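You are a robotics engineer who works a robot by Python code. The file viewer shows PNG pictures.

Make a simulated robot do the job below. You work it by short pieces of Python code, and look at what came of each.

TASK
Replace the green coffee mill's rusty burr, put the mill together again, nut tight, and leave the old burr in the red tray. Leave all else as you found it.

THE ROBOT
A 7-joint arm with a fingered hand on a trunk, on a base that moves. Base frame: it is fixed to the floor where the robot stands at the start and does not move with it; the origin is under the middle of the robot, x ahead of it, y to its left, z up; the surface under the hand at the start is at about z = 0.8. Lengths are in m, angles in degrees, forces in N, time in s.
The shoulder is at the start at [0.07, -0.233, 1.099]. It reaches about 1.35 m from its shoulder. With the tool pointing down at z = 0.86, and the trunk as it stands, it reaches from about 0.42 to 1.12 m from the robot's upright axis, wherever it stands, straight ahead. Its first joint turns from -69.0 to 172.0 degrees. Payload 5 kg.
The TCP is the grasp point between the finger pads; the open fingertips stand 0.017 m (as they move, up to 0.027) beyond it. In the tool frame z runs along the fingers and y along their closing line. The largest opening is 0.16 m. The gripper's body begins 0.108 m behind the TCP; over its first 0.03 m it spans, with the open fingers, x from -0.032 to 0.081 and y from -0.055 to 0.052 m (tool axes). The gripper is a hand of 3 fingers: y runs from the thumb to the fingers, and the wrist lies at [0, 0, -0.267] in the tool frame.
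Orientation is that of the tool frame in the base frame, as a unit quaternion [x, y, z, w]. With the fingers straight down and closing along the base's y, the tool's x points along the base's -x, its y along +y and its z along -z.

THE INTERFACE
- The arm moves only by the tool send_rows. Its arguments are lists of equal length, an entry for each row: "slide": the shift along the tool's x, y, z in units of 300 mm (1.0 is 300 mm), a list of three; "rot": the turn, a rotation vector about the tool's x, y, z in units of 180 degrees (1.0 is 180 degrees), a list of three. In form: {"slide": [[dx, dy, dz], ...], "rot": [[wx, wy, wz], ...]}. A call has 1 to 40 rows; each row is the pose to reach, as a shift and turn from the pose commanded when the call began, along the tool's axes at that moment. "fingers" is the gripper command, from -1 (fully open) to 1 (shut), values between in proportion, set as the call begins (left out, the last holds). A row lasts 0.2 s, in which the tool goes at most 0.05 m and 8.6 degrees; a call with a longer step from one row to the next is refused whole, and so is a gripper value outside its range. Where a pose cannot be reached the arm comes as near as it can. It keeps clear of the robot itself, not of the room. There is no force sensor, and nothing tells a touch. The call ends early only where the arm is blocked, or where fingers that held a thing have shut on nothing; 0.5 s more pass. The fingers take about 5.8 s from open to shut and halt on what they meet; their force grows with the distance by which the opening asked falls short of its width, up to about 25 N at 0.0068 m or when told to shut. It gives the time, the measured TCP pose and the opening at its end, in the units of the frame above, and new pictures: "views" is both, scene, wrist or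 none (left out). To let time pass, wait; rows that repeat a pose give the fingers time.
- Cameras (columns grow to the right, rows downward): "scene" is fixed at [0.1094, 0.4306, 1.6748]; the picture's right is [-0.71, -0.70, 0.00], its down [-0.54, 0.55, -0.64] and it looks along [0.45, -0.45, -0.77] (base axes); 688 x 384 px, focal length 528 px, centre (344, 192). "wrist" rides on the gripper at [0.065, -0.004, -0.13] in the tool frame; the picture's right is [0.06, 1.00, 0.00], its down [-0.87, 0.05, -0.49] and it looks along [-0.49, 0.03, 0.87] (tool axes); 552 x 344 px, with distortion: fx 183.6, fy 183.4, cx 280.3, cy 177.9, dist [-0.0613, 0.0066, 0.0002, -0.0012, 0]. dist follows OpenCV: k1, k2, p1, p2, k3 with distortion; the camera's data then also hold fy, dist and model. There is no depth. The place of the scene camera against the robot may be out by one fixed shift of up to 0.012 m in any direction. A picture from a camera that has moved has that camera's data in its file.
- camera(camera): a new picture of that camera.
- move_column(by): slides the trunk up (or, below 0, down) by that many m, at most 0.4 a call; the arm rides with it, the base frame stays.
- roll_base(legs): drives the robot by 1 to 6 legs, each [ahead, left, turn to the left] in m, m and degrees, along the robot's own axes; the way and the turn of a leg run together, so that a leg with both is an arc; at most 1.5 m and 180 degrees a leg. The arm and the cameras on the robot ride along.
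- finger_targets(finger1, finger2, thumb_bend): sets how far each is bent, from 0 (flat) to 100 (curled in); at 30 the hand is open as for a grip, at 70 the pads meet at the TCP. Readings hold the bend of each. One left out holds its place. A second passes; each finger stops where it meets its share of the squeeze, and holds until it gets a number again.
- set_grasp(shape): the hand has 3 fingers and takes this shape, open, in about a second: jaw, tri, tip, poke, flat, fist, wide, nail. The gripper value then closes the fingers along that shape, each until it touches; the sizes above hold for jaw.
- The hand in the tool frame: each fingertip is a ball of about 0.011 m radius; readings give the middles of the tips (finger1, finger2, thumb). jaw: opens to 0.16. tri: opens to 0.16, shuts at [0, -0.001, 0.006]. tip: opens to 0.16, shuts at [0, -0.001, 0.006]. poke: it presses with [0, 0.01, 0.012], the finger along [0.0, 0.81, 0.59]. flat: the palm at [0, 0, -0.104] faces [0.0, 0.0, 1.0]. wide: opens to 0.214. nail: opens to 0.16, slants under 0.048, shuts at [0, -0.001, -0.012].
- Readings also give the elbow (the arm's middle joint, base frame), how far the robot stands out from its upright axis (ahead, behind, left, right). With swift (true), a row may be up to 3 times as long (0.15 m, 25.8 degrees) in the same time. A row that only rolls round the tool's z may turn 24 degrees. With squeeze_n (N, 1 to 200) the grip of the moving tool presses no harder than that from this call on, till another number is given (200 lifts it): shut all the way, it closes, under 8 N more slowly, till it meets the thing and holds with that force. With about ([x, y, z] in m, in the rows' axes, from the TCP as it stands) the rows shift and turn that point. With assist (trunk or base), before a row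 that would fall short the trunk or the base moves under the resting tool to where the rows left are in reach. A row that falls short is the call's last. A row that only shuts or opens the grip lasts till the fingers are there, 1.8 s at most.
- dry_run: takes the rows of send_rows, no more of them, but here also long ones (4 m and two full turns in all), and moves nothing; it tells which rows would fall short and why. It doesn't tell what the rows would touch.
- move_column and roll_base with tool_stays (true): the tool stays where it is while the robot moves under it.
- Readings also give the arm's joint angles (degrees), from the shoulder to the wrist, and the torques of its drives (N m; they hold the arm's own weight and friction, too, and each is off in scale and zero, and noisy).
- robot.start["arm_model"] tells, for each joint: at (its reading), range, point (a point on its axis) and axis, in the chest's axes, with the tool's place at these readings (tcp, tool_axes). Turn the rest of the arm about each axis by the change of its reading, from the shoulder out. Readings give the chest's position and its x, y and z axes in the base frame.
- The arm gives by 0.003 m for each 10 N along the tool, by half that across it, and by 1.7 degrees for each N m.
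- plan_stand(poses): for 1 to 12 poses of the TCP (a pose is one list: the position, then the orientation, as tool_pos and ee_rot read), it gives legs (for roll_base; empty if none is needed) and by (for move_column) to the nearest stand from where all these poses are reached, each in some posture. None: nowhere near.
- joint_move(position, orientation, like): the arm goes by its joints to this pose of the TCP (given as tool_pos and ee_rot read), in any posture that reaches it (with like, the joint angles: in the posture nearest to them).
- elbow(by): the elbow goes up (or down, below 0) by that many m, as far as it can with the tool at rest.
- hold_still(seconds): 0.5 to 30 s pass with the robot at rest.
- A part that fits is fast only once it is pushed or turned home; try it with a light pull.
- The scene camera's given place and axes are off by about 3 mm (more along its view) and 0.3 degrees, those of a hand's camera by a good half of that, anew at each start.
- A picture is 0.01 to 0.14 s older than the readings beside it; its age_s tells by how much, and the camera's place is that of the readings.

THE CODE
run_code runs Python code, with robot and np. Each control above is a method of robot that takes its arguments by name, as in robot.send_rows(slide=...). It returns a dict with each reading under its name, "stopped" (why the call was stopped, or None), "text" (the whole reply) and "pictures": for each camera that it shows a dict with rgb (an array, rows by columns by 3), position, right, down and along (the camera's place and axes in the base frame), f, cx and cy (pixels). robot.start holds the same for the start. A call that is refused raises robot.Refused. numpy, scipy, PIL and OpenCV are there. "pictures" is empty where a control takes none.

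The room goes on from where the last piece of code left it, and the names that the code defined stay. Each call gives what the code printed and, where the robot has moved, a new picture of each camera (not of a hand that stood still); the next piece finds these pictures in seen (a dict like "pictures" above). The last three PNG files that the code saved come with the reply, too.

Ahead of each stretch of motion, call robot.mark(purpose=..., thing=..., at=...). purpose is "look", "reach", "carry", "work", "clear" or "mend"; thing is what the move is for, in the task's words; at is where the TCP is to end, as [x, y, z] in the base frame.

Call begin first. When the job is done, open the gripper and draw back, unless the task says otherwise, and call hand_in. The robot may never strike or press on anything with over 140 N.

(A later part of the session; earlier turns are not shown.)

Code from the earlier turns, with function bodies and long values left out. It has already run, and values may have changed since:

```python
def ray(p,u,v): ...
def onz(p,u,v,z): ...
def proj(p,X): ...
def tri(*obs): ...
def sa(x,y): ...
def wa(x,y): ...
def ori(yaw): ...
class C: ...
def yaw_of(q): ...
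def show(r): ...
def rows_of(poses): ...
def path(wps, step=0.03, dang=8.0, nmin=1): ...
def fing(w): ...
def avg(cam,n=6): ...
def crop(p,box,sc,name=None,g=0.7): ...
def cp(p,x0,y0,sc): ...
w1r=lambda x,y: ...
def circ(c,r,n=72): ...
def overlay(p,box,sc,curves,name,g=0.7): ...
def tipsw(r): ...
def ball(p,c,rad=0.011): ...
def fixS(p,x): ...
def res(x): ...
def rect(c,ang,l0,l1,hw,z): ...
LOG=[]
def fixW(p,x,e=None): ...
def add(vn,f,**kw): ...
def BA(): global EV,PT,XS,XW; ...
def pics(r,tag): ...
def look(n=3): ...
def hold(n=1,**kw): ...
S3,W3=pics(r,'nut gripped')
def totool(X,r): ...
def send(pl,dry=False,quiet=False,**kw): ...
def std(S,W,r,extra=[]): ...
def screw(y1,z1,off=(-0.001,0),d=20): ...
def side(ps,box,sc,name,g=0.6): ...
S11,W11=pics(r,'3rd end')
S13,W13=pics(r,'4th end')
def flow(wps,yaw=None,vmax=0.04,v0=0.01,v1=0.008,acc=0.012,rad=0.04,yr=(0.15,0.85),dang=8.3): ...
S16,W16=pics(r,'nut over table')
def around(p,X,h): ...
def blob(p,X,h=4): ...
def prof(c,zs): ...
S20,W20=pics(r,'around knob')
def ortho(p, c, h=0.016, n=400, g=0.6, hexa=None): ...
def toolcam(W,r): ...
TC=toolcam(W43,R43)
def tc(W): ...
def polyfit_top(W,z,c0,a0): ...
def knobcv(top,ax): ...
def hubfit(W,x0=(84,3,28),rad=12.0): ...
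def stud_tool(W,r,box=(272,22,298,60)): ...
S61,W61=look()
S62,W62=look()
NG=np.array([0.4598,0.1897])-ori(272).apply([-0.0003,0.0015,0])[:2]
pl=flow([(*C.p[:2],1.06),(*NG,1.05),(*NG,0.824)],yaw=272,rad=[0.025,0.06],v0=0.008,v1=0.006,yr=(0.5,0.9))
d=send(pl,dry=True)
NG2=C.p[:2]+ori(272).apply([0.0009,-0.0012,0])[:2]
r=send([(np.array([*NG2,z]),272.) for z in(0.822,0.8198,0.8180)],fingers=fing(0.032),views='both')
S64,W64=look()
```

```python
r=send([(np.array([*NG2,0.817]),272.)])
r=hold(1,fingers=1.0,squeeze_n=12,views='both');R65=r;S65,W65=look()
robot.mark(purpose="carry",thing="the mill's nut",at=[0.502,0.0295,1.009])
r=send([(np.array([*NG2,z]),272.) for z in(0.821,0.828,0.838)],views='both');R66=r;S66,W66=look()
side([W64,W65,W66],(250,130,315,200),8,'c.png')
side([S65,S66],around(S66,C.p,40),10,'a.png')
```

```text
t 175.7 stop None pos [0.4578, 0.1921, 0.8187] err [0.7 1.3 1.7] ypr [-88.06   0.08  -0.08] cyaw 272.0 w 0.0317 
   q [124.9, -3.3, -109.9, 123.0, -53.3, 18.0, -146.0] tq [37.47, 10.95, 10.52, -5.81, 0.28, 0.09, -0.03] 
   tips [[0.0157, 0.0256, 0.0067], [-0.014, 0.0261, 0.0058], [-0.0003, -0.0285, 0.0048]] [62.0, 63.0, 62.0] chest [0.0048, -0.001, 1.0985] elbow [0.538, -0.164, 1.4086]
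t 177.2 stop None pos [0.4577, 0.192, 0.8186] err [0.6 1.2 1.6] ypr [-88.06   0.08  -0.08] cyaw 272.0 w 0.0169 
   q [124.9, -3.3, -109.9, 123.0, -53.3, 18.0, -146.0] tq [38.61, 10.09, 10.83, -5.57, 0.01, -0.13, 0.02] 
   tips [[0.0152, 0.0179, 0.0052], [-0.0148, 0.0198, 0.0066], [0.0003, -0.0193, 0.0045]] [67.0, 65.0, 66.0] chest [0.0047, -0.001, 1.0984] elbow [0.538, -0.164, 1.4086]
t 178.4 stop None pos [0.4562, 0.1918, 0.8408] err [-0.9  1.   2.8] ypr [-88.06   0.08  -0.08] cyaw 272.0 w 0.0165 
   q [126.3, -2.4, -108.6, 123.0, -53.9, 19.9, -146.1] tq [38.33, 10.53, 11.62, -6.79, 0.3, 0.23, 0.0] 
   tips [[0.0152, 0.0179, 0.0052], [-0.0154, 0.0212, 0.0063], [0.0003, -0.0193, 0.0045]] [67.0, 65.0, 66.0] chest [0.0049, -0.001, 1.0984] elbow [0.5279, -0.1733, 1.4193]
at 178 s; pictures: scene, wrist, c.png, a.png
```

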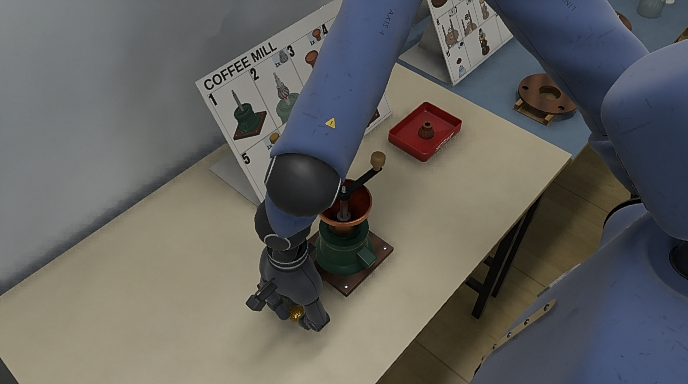

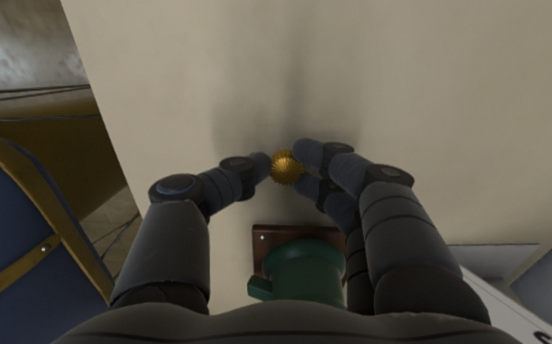

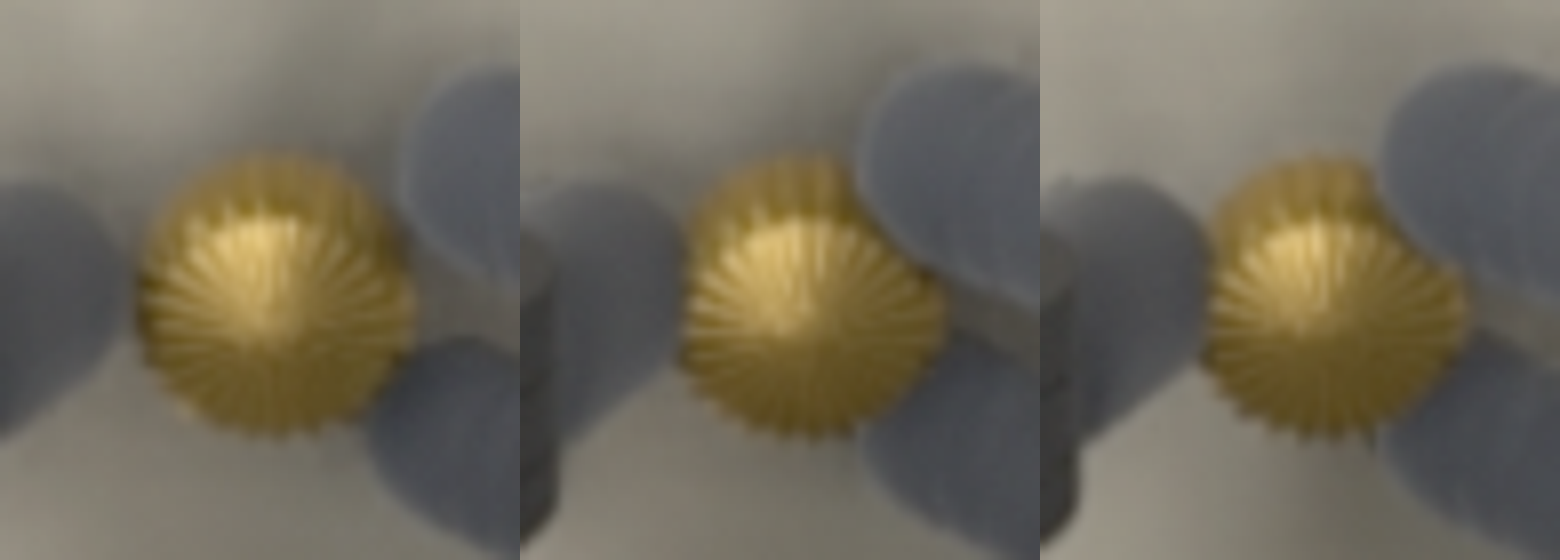

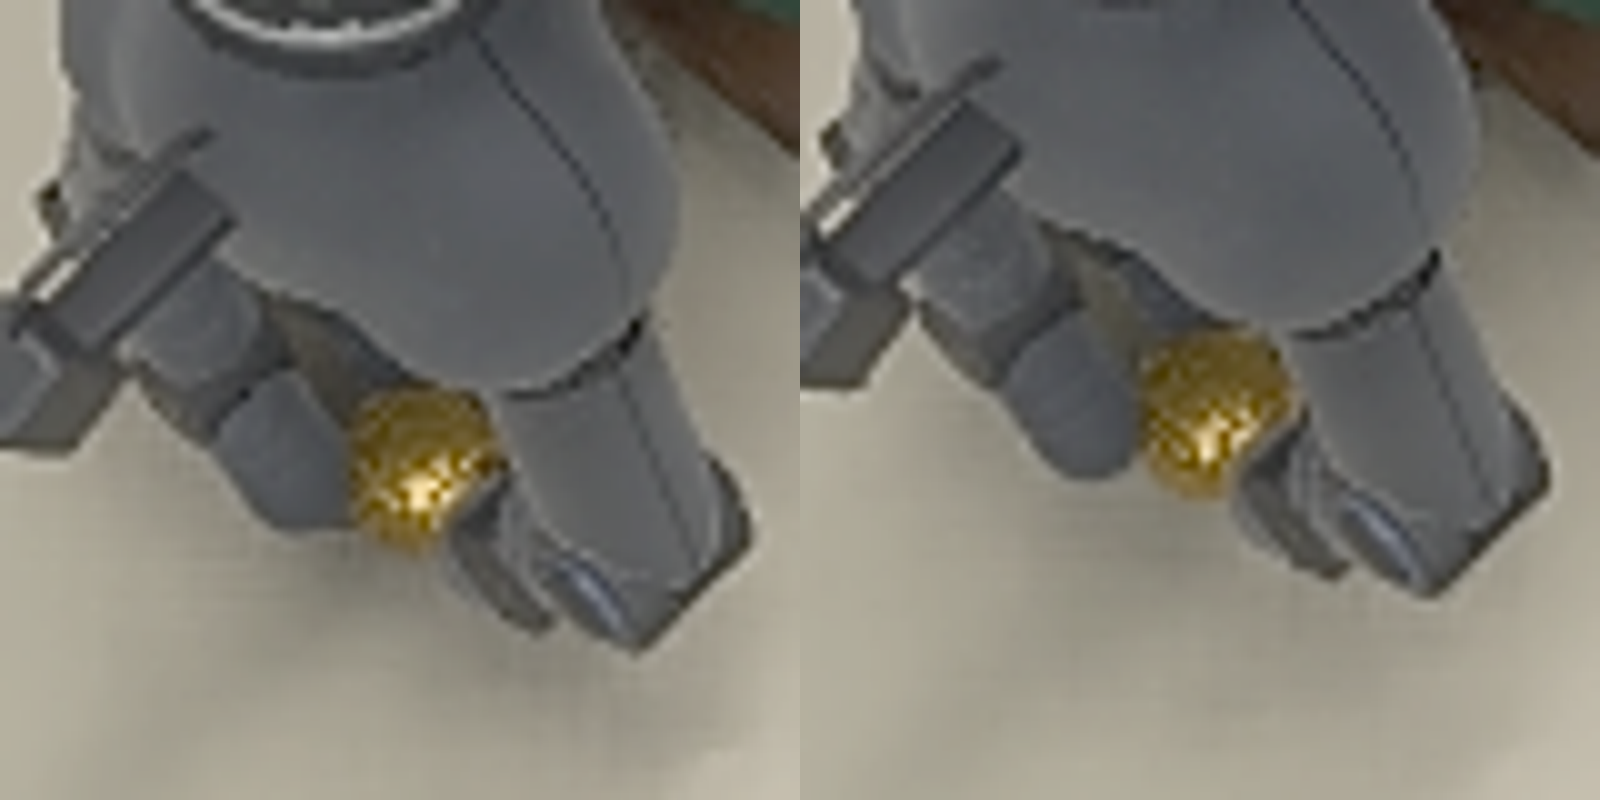

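```python
AX=np.array([0.5033,0.0286]);NOFF=(-0.0008,0.003)
tg=AX-ori(274).apply([*NOFF,0])[:2]
pl=flow([(*NG2,1.055),(*tg,1.055),(*tg,1.024)],yaw=274,rad=[0.07,0.02],v0=0.012,v1=0.004,acc=0.008)
d=send(pl,dry=True)
if d['text'].startswith('every'):
    r=send(pl,views='both');R67=r;S67,W67=look()
    side([S11,S62,S67],(326,160,362,210),14,'a.png')
    side([W11,W67],(225,65,340,200),7,'b.png')
    side([W11,W66,W67],(250,130,315,200),8,'c.png')
```

```text
every row is in reach
fingertips at the last pose, as now bent (base frame): [[0.517, 0.046, 1.019], [0.522, 0.016, 1.018], [0.481, 0.028, 1.02]]
t 182.2 stop None pos [0.5, 0.0297, 1.0249] err [-0.3  0.5  0.9] ypr [-86.19  -0.25  -0.07] cyaw 274.0 w 0.0165 
   q [140.3, 19.8, -106.6, 127.4, -61.0, 37.7, -163.3] tq [34.41, 1.16, 10.94, -10.48, 0.27, 0.23, 0.02] 
   tips [[0.0152, 0.0179, 0.0052], [-0.0153, 0.0199, 0.0058], [0.0003, -0.0193, 0.0045]] [67.0, 65.0, 66.0] chest [0.0038, -0.002, 1.0983] elbow [0.423, -0.3913, 1.507]
at 182 s; pictures: scene, wrist, a.png, b.png, c.png
```

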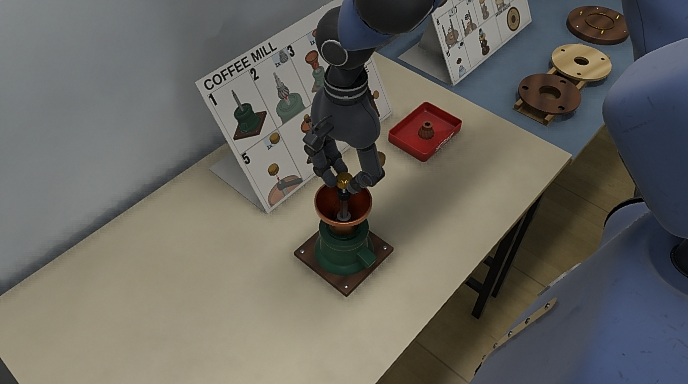

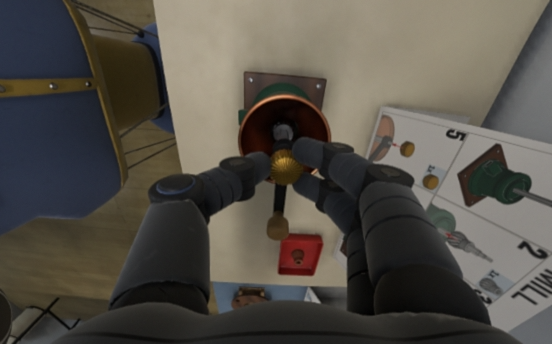

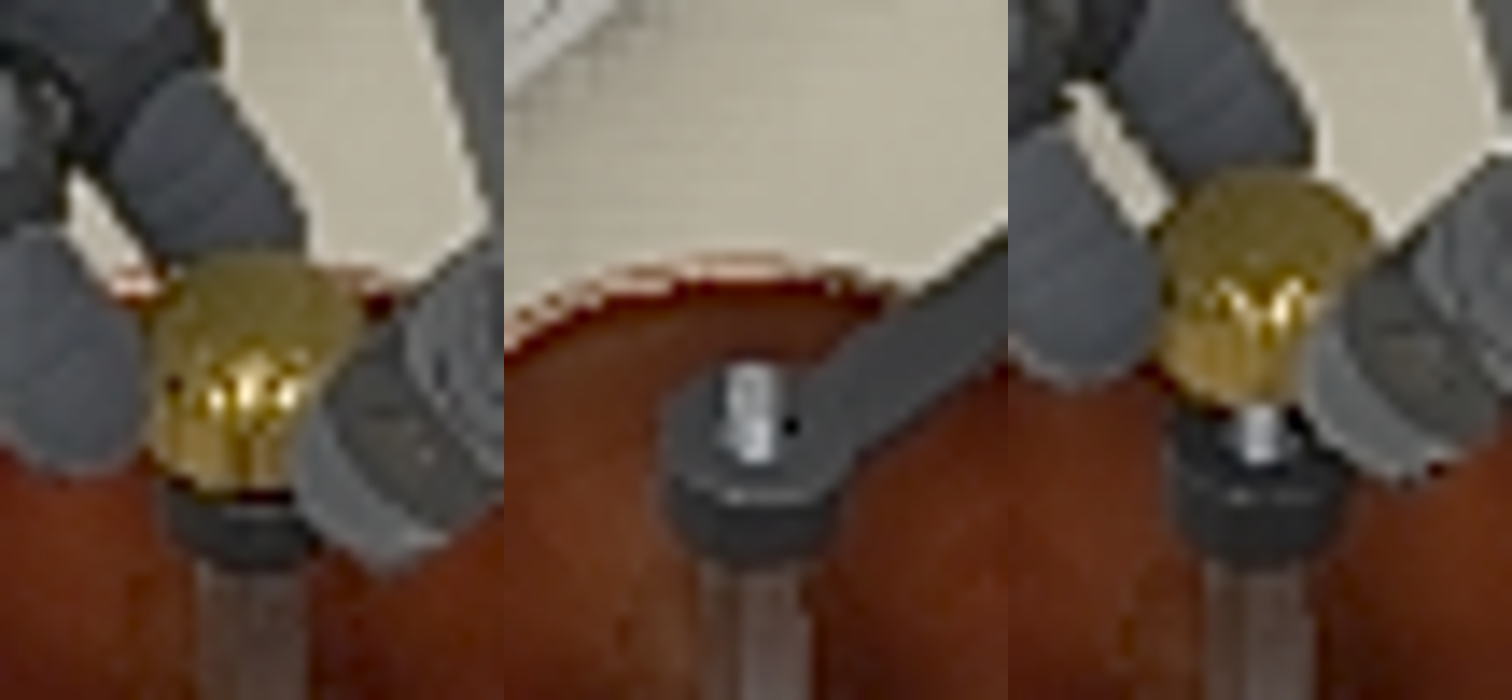

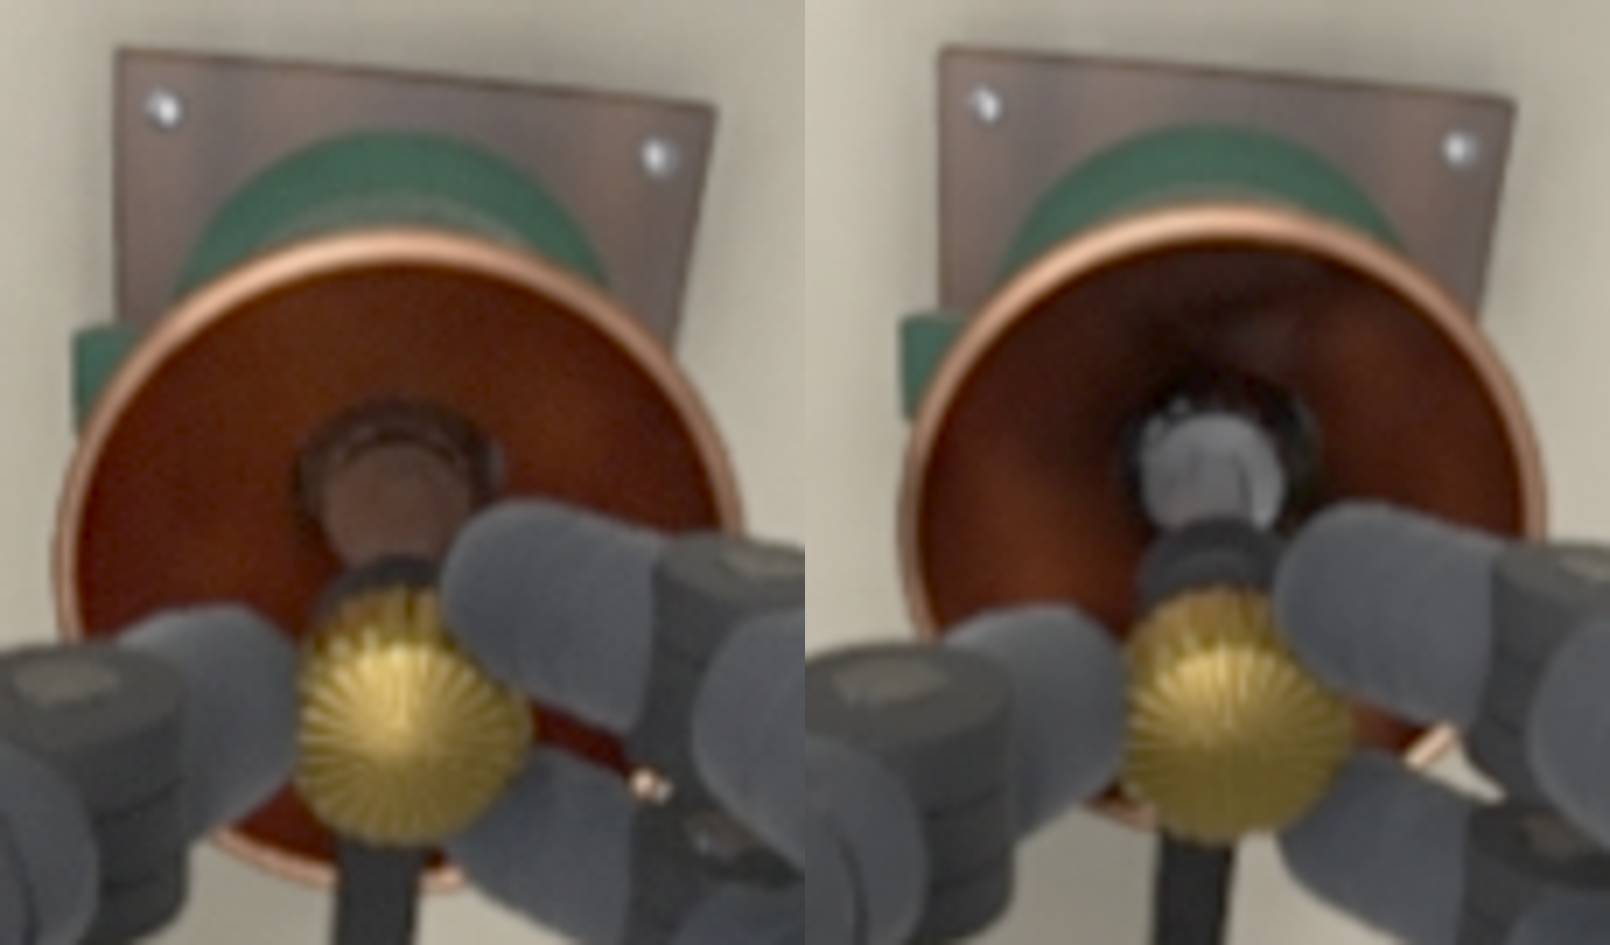

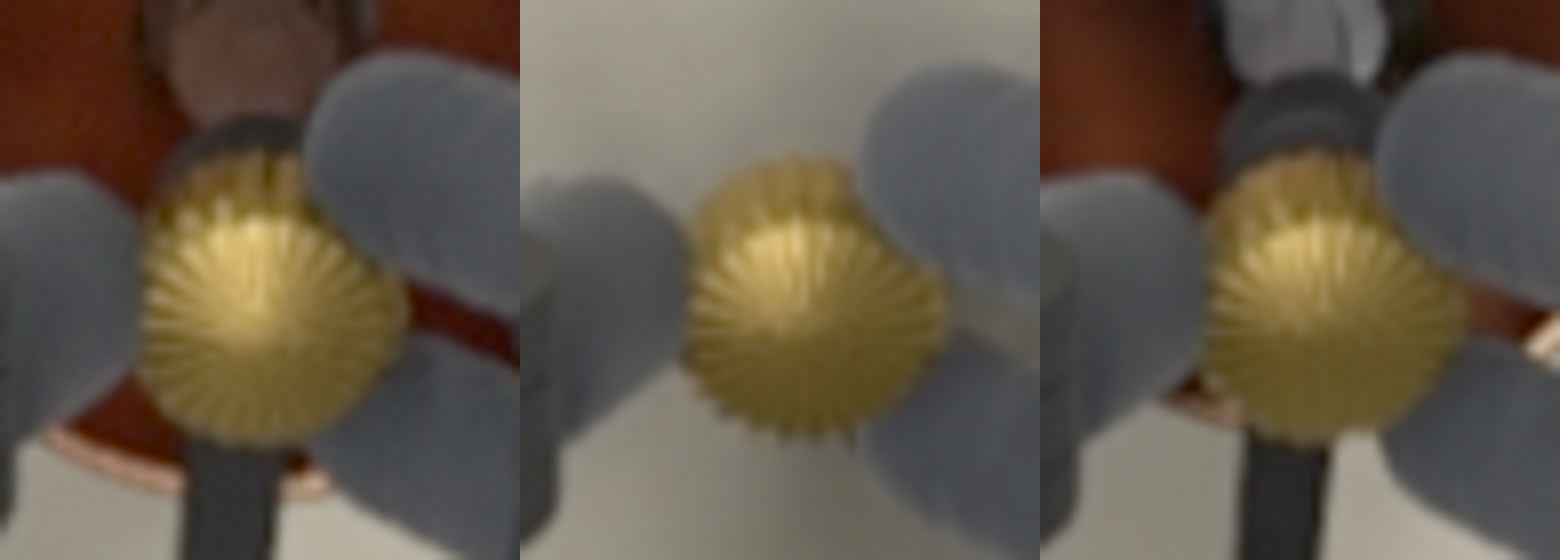

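```python
for W,rr,pts in[(W11,LOG[[t for t,_ in LOG].index('3rd end')][1],[(165,108),(657,156)]),(W67,R67,[(182,103),(654,148)])]:
    f=cp(W,225,65,7);print((np.mean([onz(TC,*f(*p)[1:],rr['tool_pos'][2]-0.812) for p in pts],0)*1e3).round(1))
tg2=tg+[0.0002,0.0004]
r=send([(np.array([*tg2,z]),274.) for z in(1.022,1.020,1.018,1.016,1.014)],views='both');R68=r;S68,W68=look()
side([S11,S67,S68],(326,160,362,210),14,'a.png')
side([W11,W67,W68],(250,130,315,200),8,'c.png')
```

```text
[ 55.5   4.  197.1]
[ 56.5   5.9 212.9]
t 183.5 stop None pos [0.5008, 0.0306, 1.015] err [0.3 1.  1. ] ypr [-85.7   -0.08   0.08] cyaw 274.0 w 0.0175 
   q [139.5, 19.5, -106.8, 127.7, -60.7, 36.7, -163.4] tq [34.55, 0.65, 10.47, -10.76, 0.34, 0.07, 0.03] 
   tips [[0.0153, 0.0171, 0.0062], [-0.0153, 0.0199, 0.0058], [-0.0003, -0.0196, 0.0049]] [67.0, 66.0, 66.0] chest [0.0038, -0.002, 1.0983] elbow [0.428, -0.3894, 1.5028]
at 183 s; pictures: scene, wrist, a.png, c.png
```

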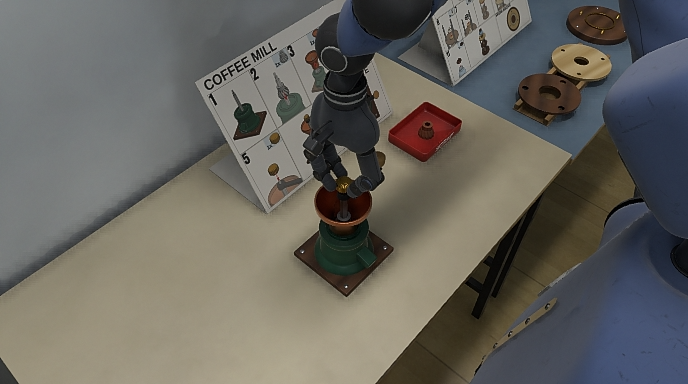

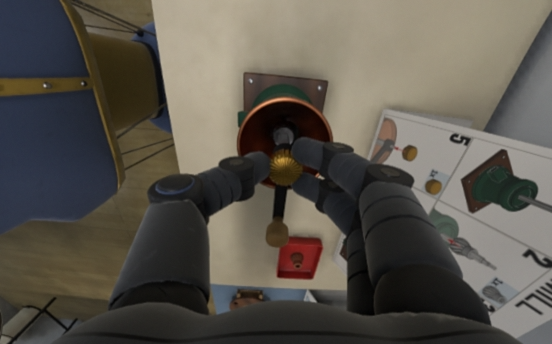

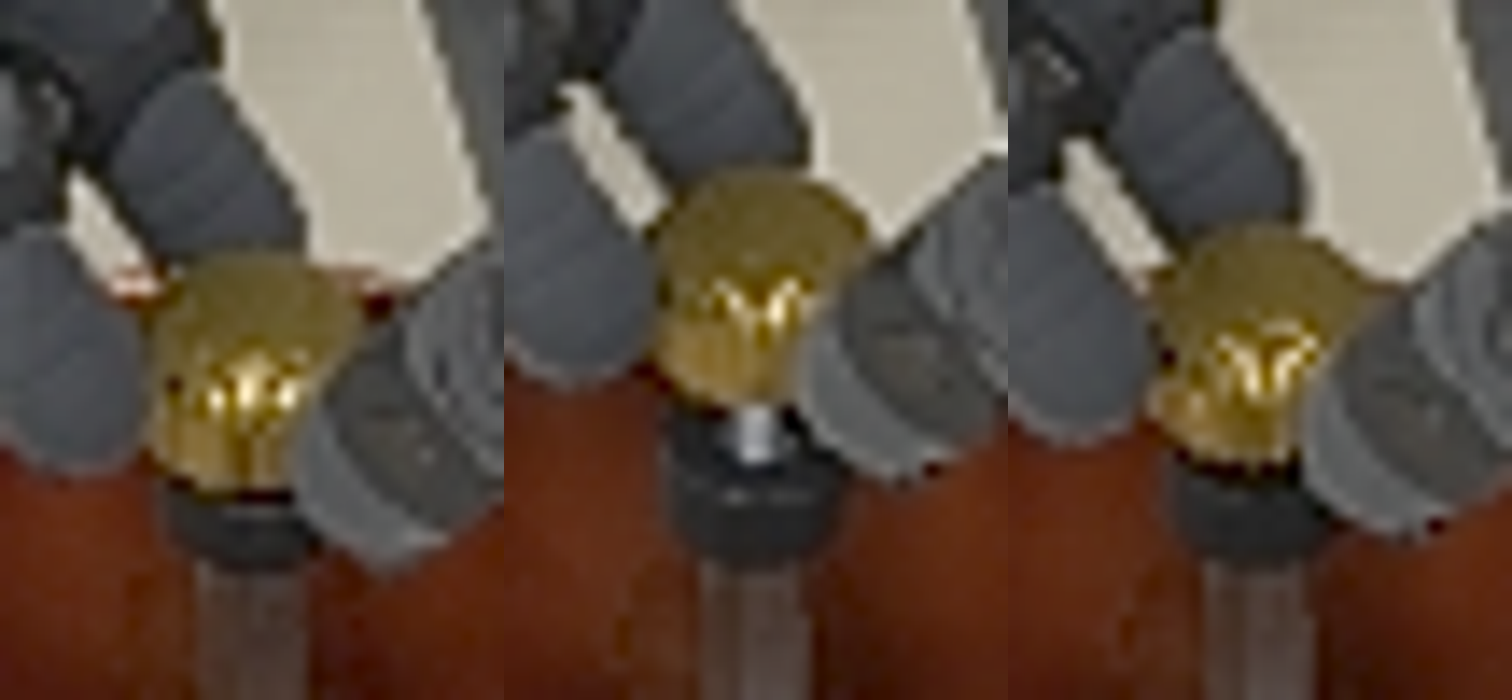

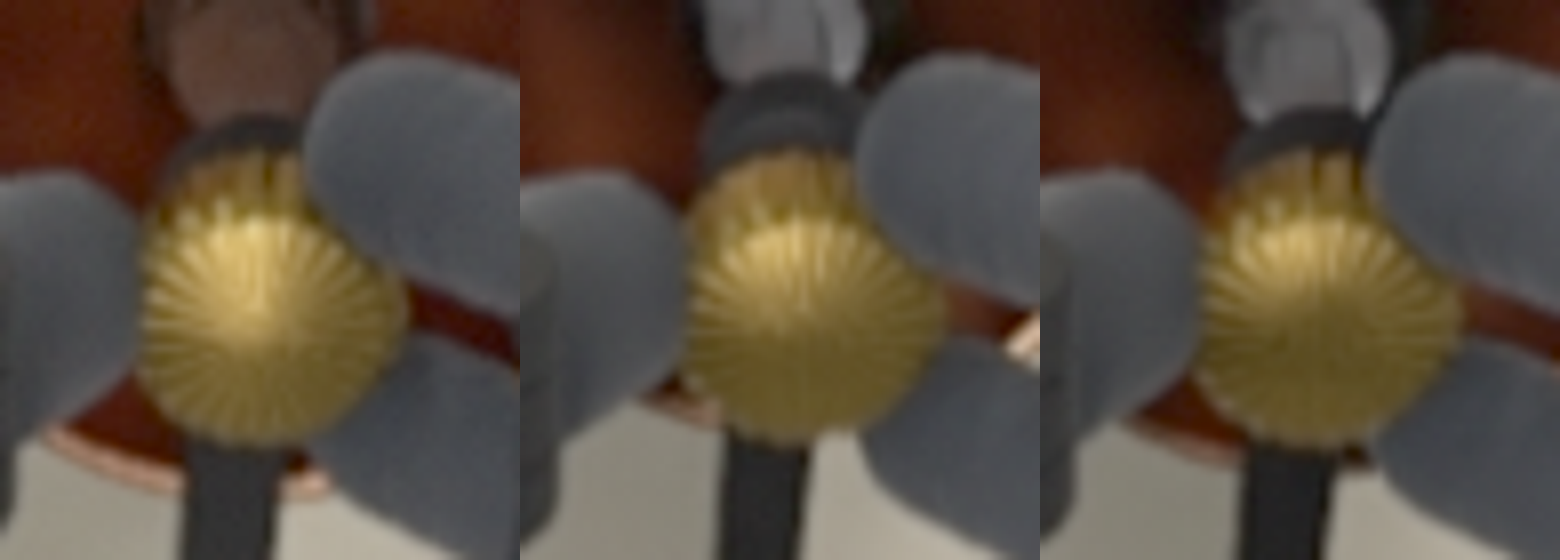

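```python
r=send([(np.array([*tg2,z]),274.) for z in(1.012,1.010,1.0085,1.007)],views='both');R69=r;S69,W69=look()
side([S13,S68,S69],(326,160,362,210),14,'a.png')
side([W11,W68,W69],(250,130,315,200),8,'c.png')
```

```text
t 184.3 stop None pos [0.5007, 0.0306, 1.0103] err [0.2 1.  3.3] ypr [-85.7   -0.24   0.09] cyaw 274.0 w 0.0178 
   q [139.6, 19.5, -107.3, 128.1, -60.0, 36.2, -163.0] tq [32.6, -0.52, 9.9, -7.86, 0.61, 0.96, -0.04] 
   tips [[0.0153, 0.0171, 0.0062], [-0.0153, 0.0199, 0.0058], [-0.0001, -0.0193, 0.0054]] [67.0, 65.0, 66.0] chest [0.0038, -0.002, 1.0981] elbow [0.43, -0.3861, 1.5064]
at 184 s; pictures: scene, wrist, a.png, c.png
```

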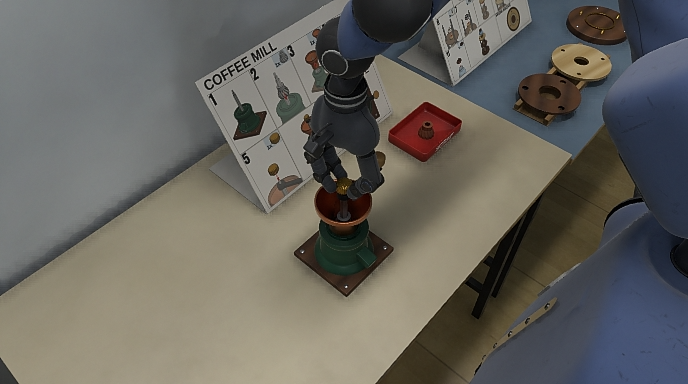

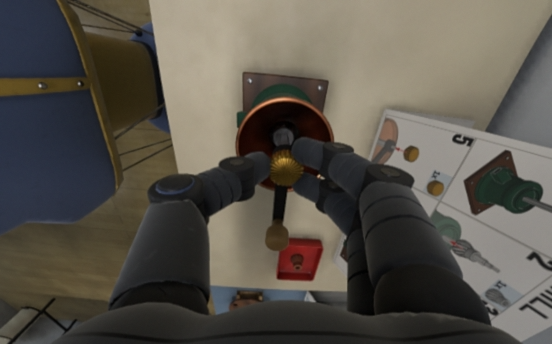

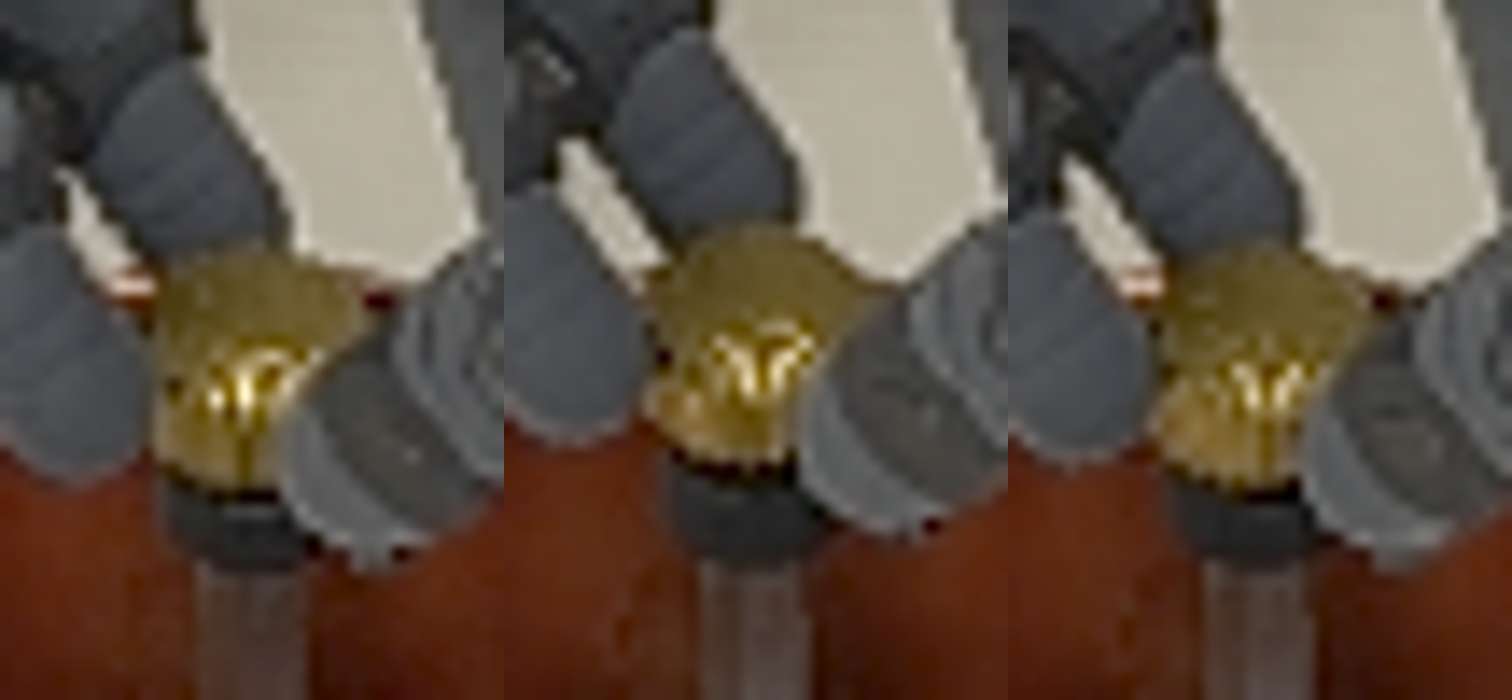

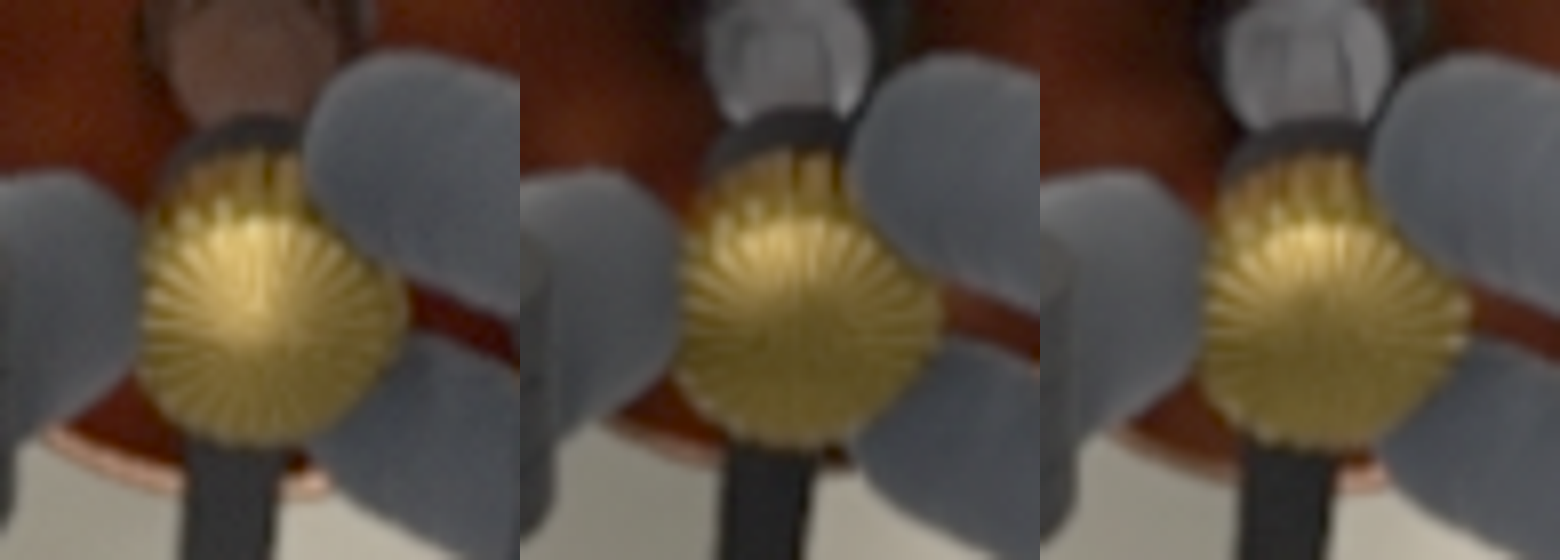

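```python
robot.mark(purpose="work",thing="the mill's nut (screw on)",at=[0.503,0.029,1.005])
AX=np.array([0.5033,0.0288]);NOFF=(-0.0012,0.0027)
pl=[(p+[0,0,0.0008],y) for p,y in screw(-52,1.0062,off=NOFF,d=15)]
r=send(pl,views='both');R70=r;S70,W70=look()
r=send(path([(C.p+[0,0,0.0055],None)],step=0.003),views='both');S71,W71=look()
side([S3,S70,S71],(326,160,362,210),14,'a.png')
side([W69,W70,W71],(250,130,315,200),8,'c.png')
```

```text
t 189.1 stop None pos [0.5015, 0.0279, 1.0102] err [ 1.1 -0.2  3.2] ypr [-51.7   -0.1   -0.05] cyaw -52.0 w 0.0159 
   q [132.2, 20.9, -98.8, 127.7, -70.0, 34.6, 161.6] tq [34.36, -1.13, 11.51, -8.43, 0.77, 0.73, -0.07] 
   tips [[0.0153, 0.0164, 0.0048], [-0.0153, 0.0199, 0.0058], [-0.0006, -0.0198, 0.0051]] [68.0, 66.0, 67.0] chest [0.0048, -0.0021, 1.0976] elbow [0.4709, -0.3991, 1.4574]
t 189.8 stop None pos [0.4991, 0.0291, 1.0108] err [-1.3  1.  -1.7] ypr [-51.7    0.05  -0.1 ] cyaw -52.0 w 0.0155 
   q [132.3, 21.0, -98.7, 127.6, -70.1, 34.9, 161.4] tq [38.52, 1.19, 14.57, -10.67, 0.78, 0.24, 0.05] 
   tips [[0.0146, 0.0171, 0.0053], [-0.0153, 0.0199, 0.0058], [-0.0006, -0.0198, 0.0051]] [67.0, 66.0, 67.0] chest [0.0053, -0.0021, 1.0974] elbow [0.4709, -0.3991, 1.4574]
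at 190 s; pictures: scene, wrist, a.png, c.png
```

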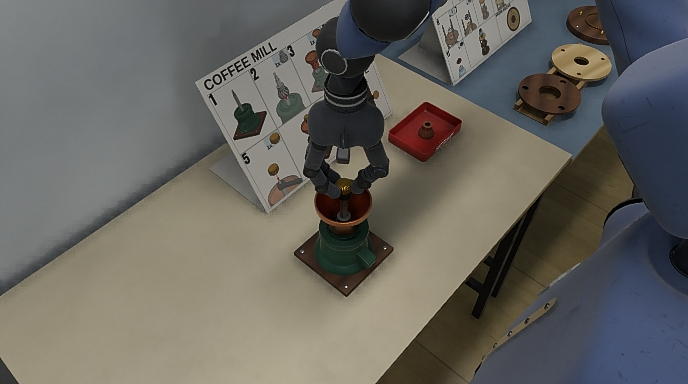

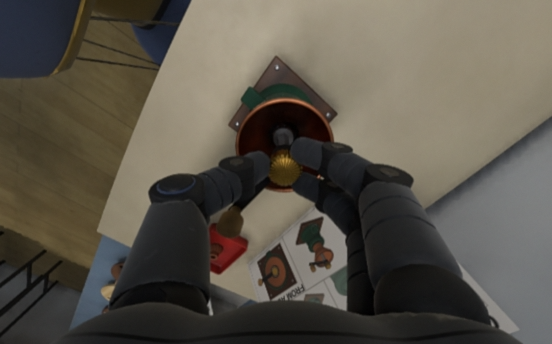

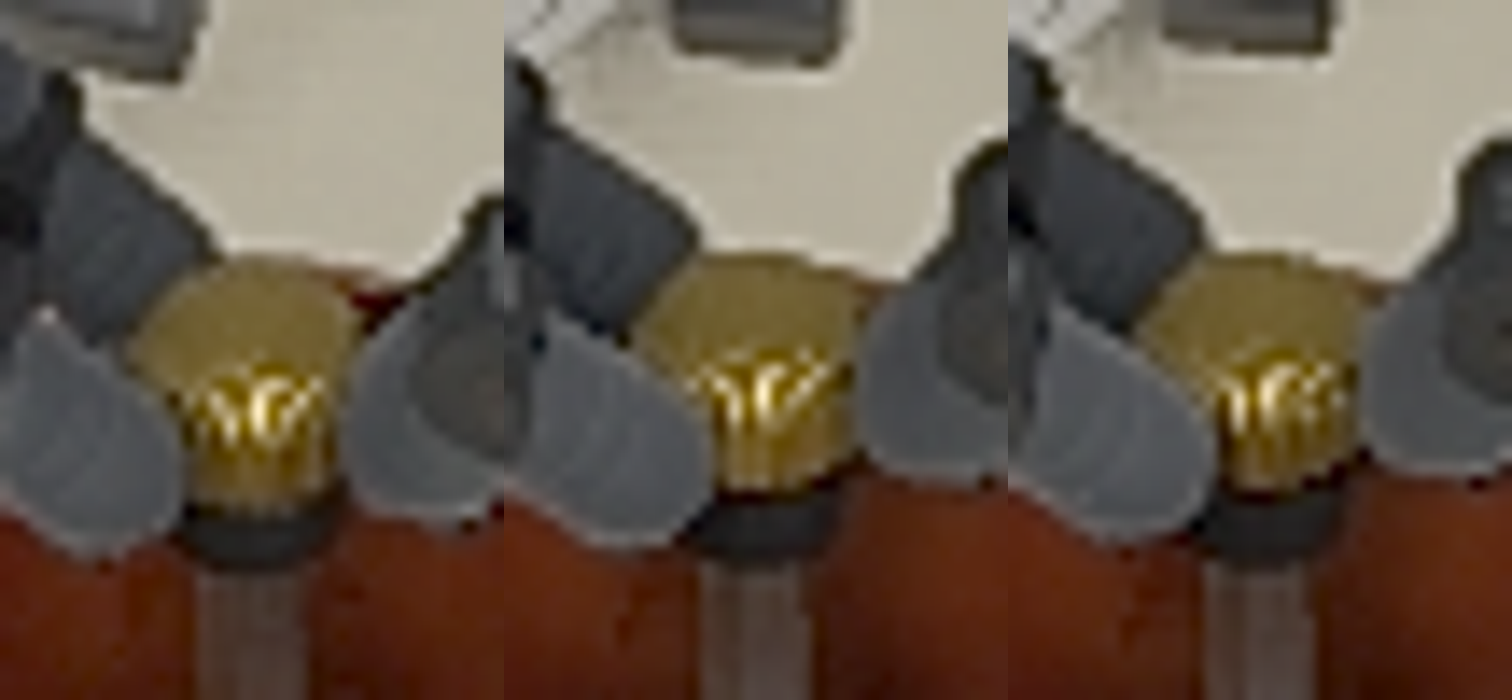

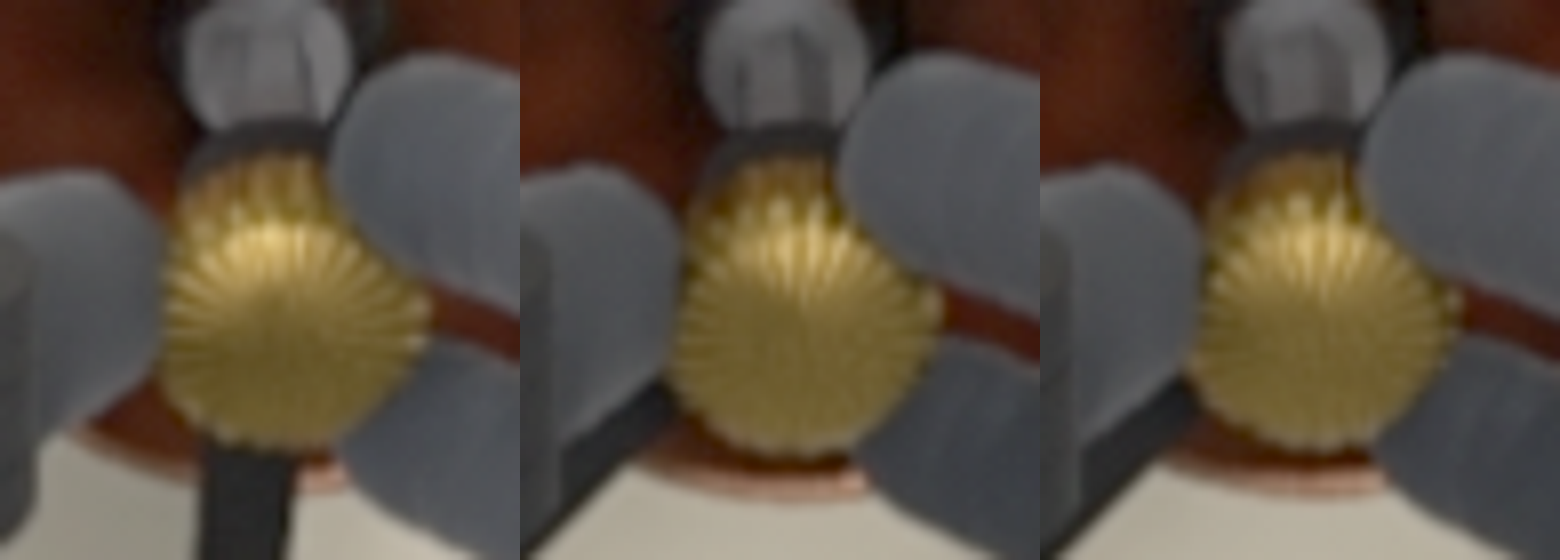

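```python
def regrip(z,y=274):
    send([(np.array([*C.p[:2],max(z+0.001,C.last['tool_pos'][2]-0.0008)]),C.yaw)]*3,fingers=fing(0.040),squeeze_n=200,quiet=True)
    send(screw(y,z,off=(-0.0005,0.0015),d=23),quiet=True)
    r=hold(1,fingers=1.0,views='both');return r
NOFF=(-0.001,0.0015)
imsS=[S70];imsW=[W70]
for z in(1.0072,1.0063):
    r=regrip(z)
    if not 0.015<r['grip_width']<0.022: break
    r=send(screw(-54,z-0.0012,off=NOFF,d=18),views='both');a,b=look();imsS.append(a);imsW.append(b)
    if r['stopped'] or abs(r['joint torques'][6])>0.15: break
side(imsS,(326,160,362,210),14,'a.png');side(imsW,(215,110,315,240),5,'c.png')
```

```text
t 196.2 stop None pos [0.5009, 0.0297, 1.008] err [-0.9  0.5  0.8] ypr [-86.03   0.08  -0.08] cyaw 274.0 w 0.0175 
   q [146.0, 17.0, -115.4, 128.2, -50.4, 37.6, -161.5] tq [32.09, 1.87, 8.55, -12.27, -0.16, -0.3, -0.02] 
   tips [[0.0151, 0.0179, 0.0052], [-0.0155, 0.0202, 0.006], [-0.0004, -0.018, 0.0049]] [67.0, 66.0, 66.0] chest [0.0034, -0.0026, 1.0988] elbow [0.386, -0.3659, 1.5425]
t 200.5 stop None pos [0.5011, 0.0277, 1.0076] err [-0.4 -1.   1.6] ypr [-54.16  -0.05   0.1 ] cyaw -54.0 w 0.0175 
   q [132.0, 20.8, -99.0, 127.7, -69.7, 34.3, 164.2] tq [37.42, -1.18, 13.21, -11.52, 1.36, -0.71, -0.06] 
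   tips [[0.0148, 0.0165, 0.0046], [-0.0152, 0.0192, 0.006], [0.0006, -0.0194, 0.0044]] [68.0, 66.0, 66.0] chest [0.0037, -0.0026, 1.0977] elbow [0.4751, -0.3971, 1.4551]
t 206.8 stop None pos [0.5011, 0.0303, 1.0065] err [-0.7  1.1  0.2] ypr [-86.11   0.25   0.07] cyaw 274.0 w 0.0174 
   q [146.1, 16.9, -115.8, 128.3, -49.9, 37.5, -161.4] tq [32.5, 2.1, 8.88, -12.29, -0.13, -0.21, 0.01] 
   tips [[0.015, 0.0165, 0.0062], [-0.0147, 0.0204, 0.0052], [0.0002, -0.019, 0.0041]] [67.0, 66.0, 66.0] chest [0.0043, -0.0024, 1.0984] elbow [0.3871, -0.3641, 1.5427]
t 211.1 stop None pos [0.5003, 0.0287, 1.0054] err [-1.2 -0.   0.3] ypr [-54.     0.15  -0.05] cyaw -54.0 w 0.0168 
   q [131.7, 20.8, -98.9, 127.6, -70.1, 34.3, 163.7] tq [36.83, 0.47, 12.72, -10.97, 0.86, -0.48, 0.01] 
   tips [[0.0144, 0.0162, 0.0058], [-0.0152, 0.0181, 0.0058], [-0.0008, -0.0198, 0.0046]] [68.0, 66.0, 65.0] chest [0.0037, -0.0027, 1.0956] elbow [0.4738, -0.3993, 1.452]
at 211 s; pictures: scene, wrist, a.png, c.png
```

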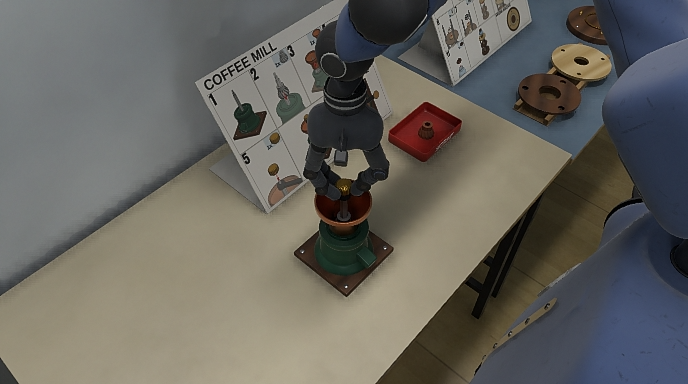

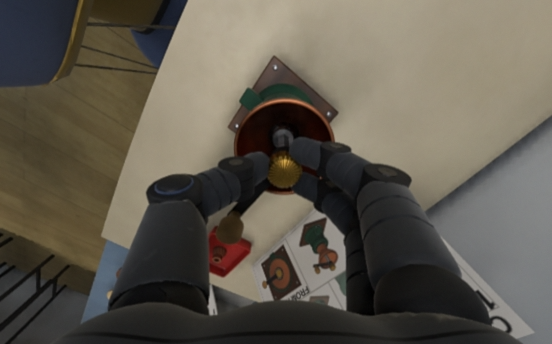

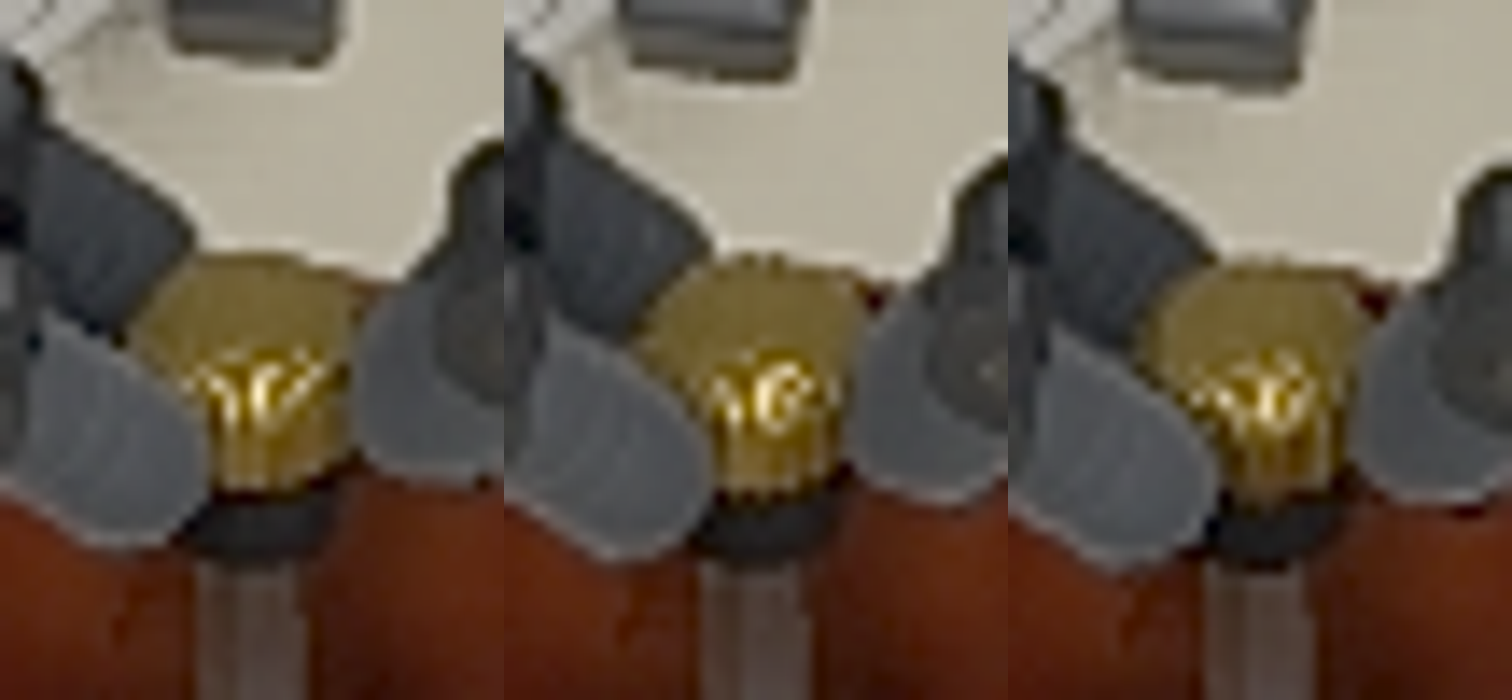

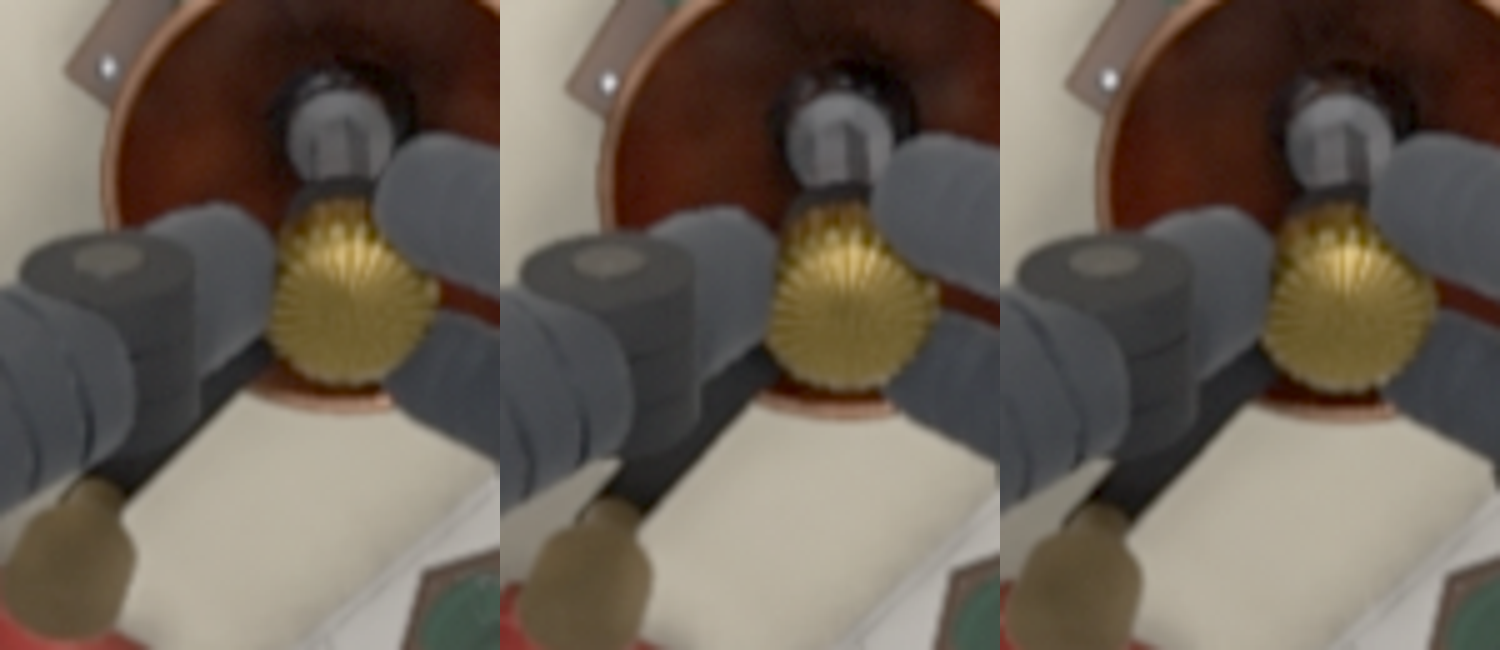

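```python
r=regrip(1.0056)
NOFF=(-0.0013,0.002)
imsS=[];imsW=[]
for y,z in[(20,1.0052),(-54,1.005)]:
    r=send(screw(y,z,off=NOFF,d=17),views='both');a,b=look();imsS.append(a);imsW.append(b)
    if r['stopped'] or abs(r['joint torques'][6])>0.15: break
side([S3]+imsS,(326,160,362,210),14,'a.png');side([W3]+imsW,(215,110,315,255),5,'c.png')
```

```text
t 217.4 stop None pos [0.5019, 0.0297, 1.0071] err [0.1 0.5 1.5] ypr [-86.03   0.25   0.07] cyaw 274.0 w 0.0192 
   q [146.1, 17.0, -115.8, 128.3, -50.0, 37.4, -161.5] tq [32.89, 1.67, 9.2, -11.0, 0.1, 0.01, -0.02] 
   tips [[0.0152, 0.0174, 0.006], [-0.015, 0.0186, 0.0058], [-0.0005, -0.0207, 0.0048]] [67.0, 66.0, 65.0] chest [0.0029, -0.002, 1.099] elbow [0.3896, -0.3636, 1.5441]
t 220.8 stop None pos [0.5037, 0.0266, 1.006] err [0.9 0.1 0.8] ypr [19.81 -0.13 -0.09] cyaw 20.0 w 0.0186 
   q [134.5, 20.6, -102.2, 127.9, -66.6, 34.6, 90.3] tq [36.53, -0.29, 13.65, -10.52, 1.59, 0.46, -0.02] 
   tips [[0.0157, 0.0161, 0.0047], [-0.0147, 0.018, 0.0058], [-0.0005, -0.0207, 0.0048]] [68.0, 66.0, 65.0] chest [0.0032, -0.0036, 1.0983] elbow [0.4596, -0.3971, 1.469]
t 222.2 stop None pos [0.5013, 0.0295, 1.0055] err [0.4 0.8 0.5] ypr [-54.1  -0.2  -0.1] cyaw -54.0 w 0.0185 
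   q [131.7, 20.7, -98.9, 127.8, -70.0, 34.1, 164.1] tq [37.34, -0.79, 14.56, -10.95, 2.19, -0.18, 0.0] 
   tips [[0.0157, 0.0161, 0.0047], [-0.0149, 0.0184, 0.0059], [-0.0005, -0.0207, 0.0048]] [68.0, 66.0, 65.0] chest [0.003, -0.0039, 1.098] elbow [0.4743, -0.3995, 1.4522]
at 222 s; pictures: scene, wrist, a.png, c.png
```

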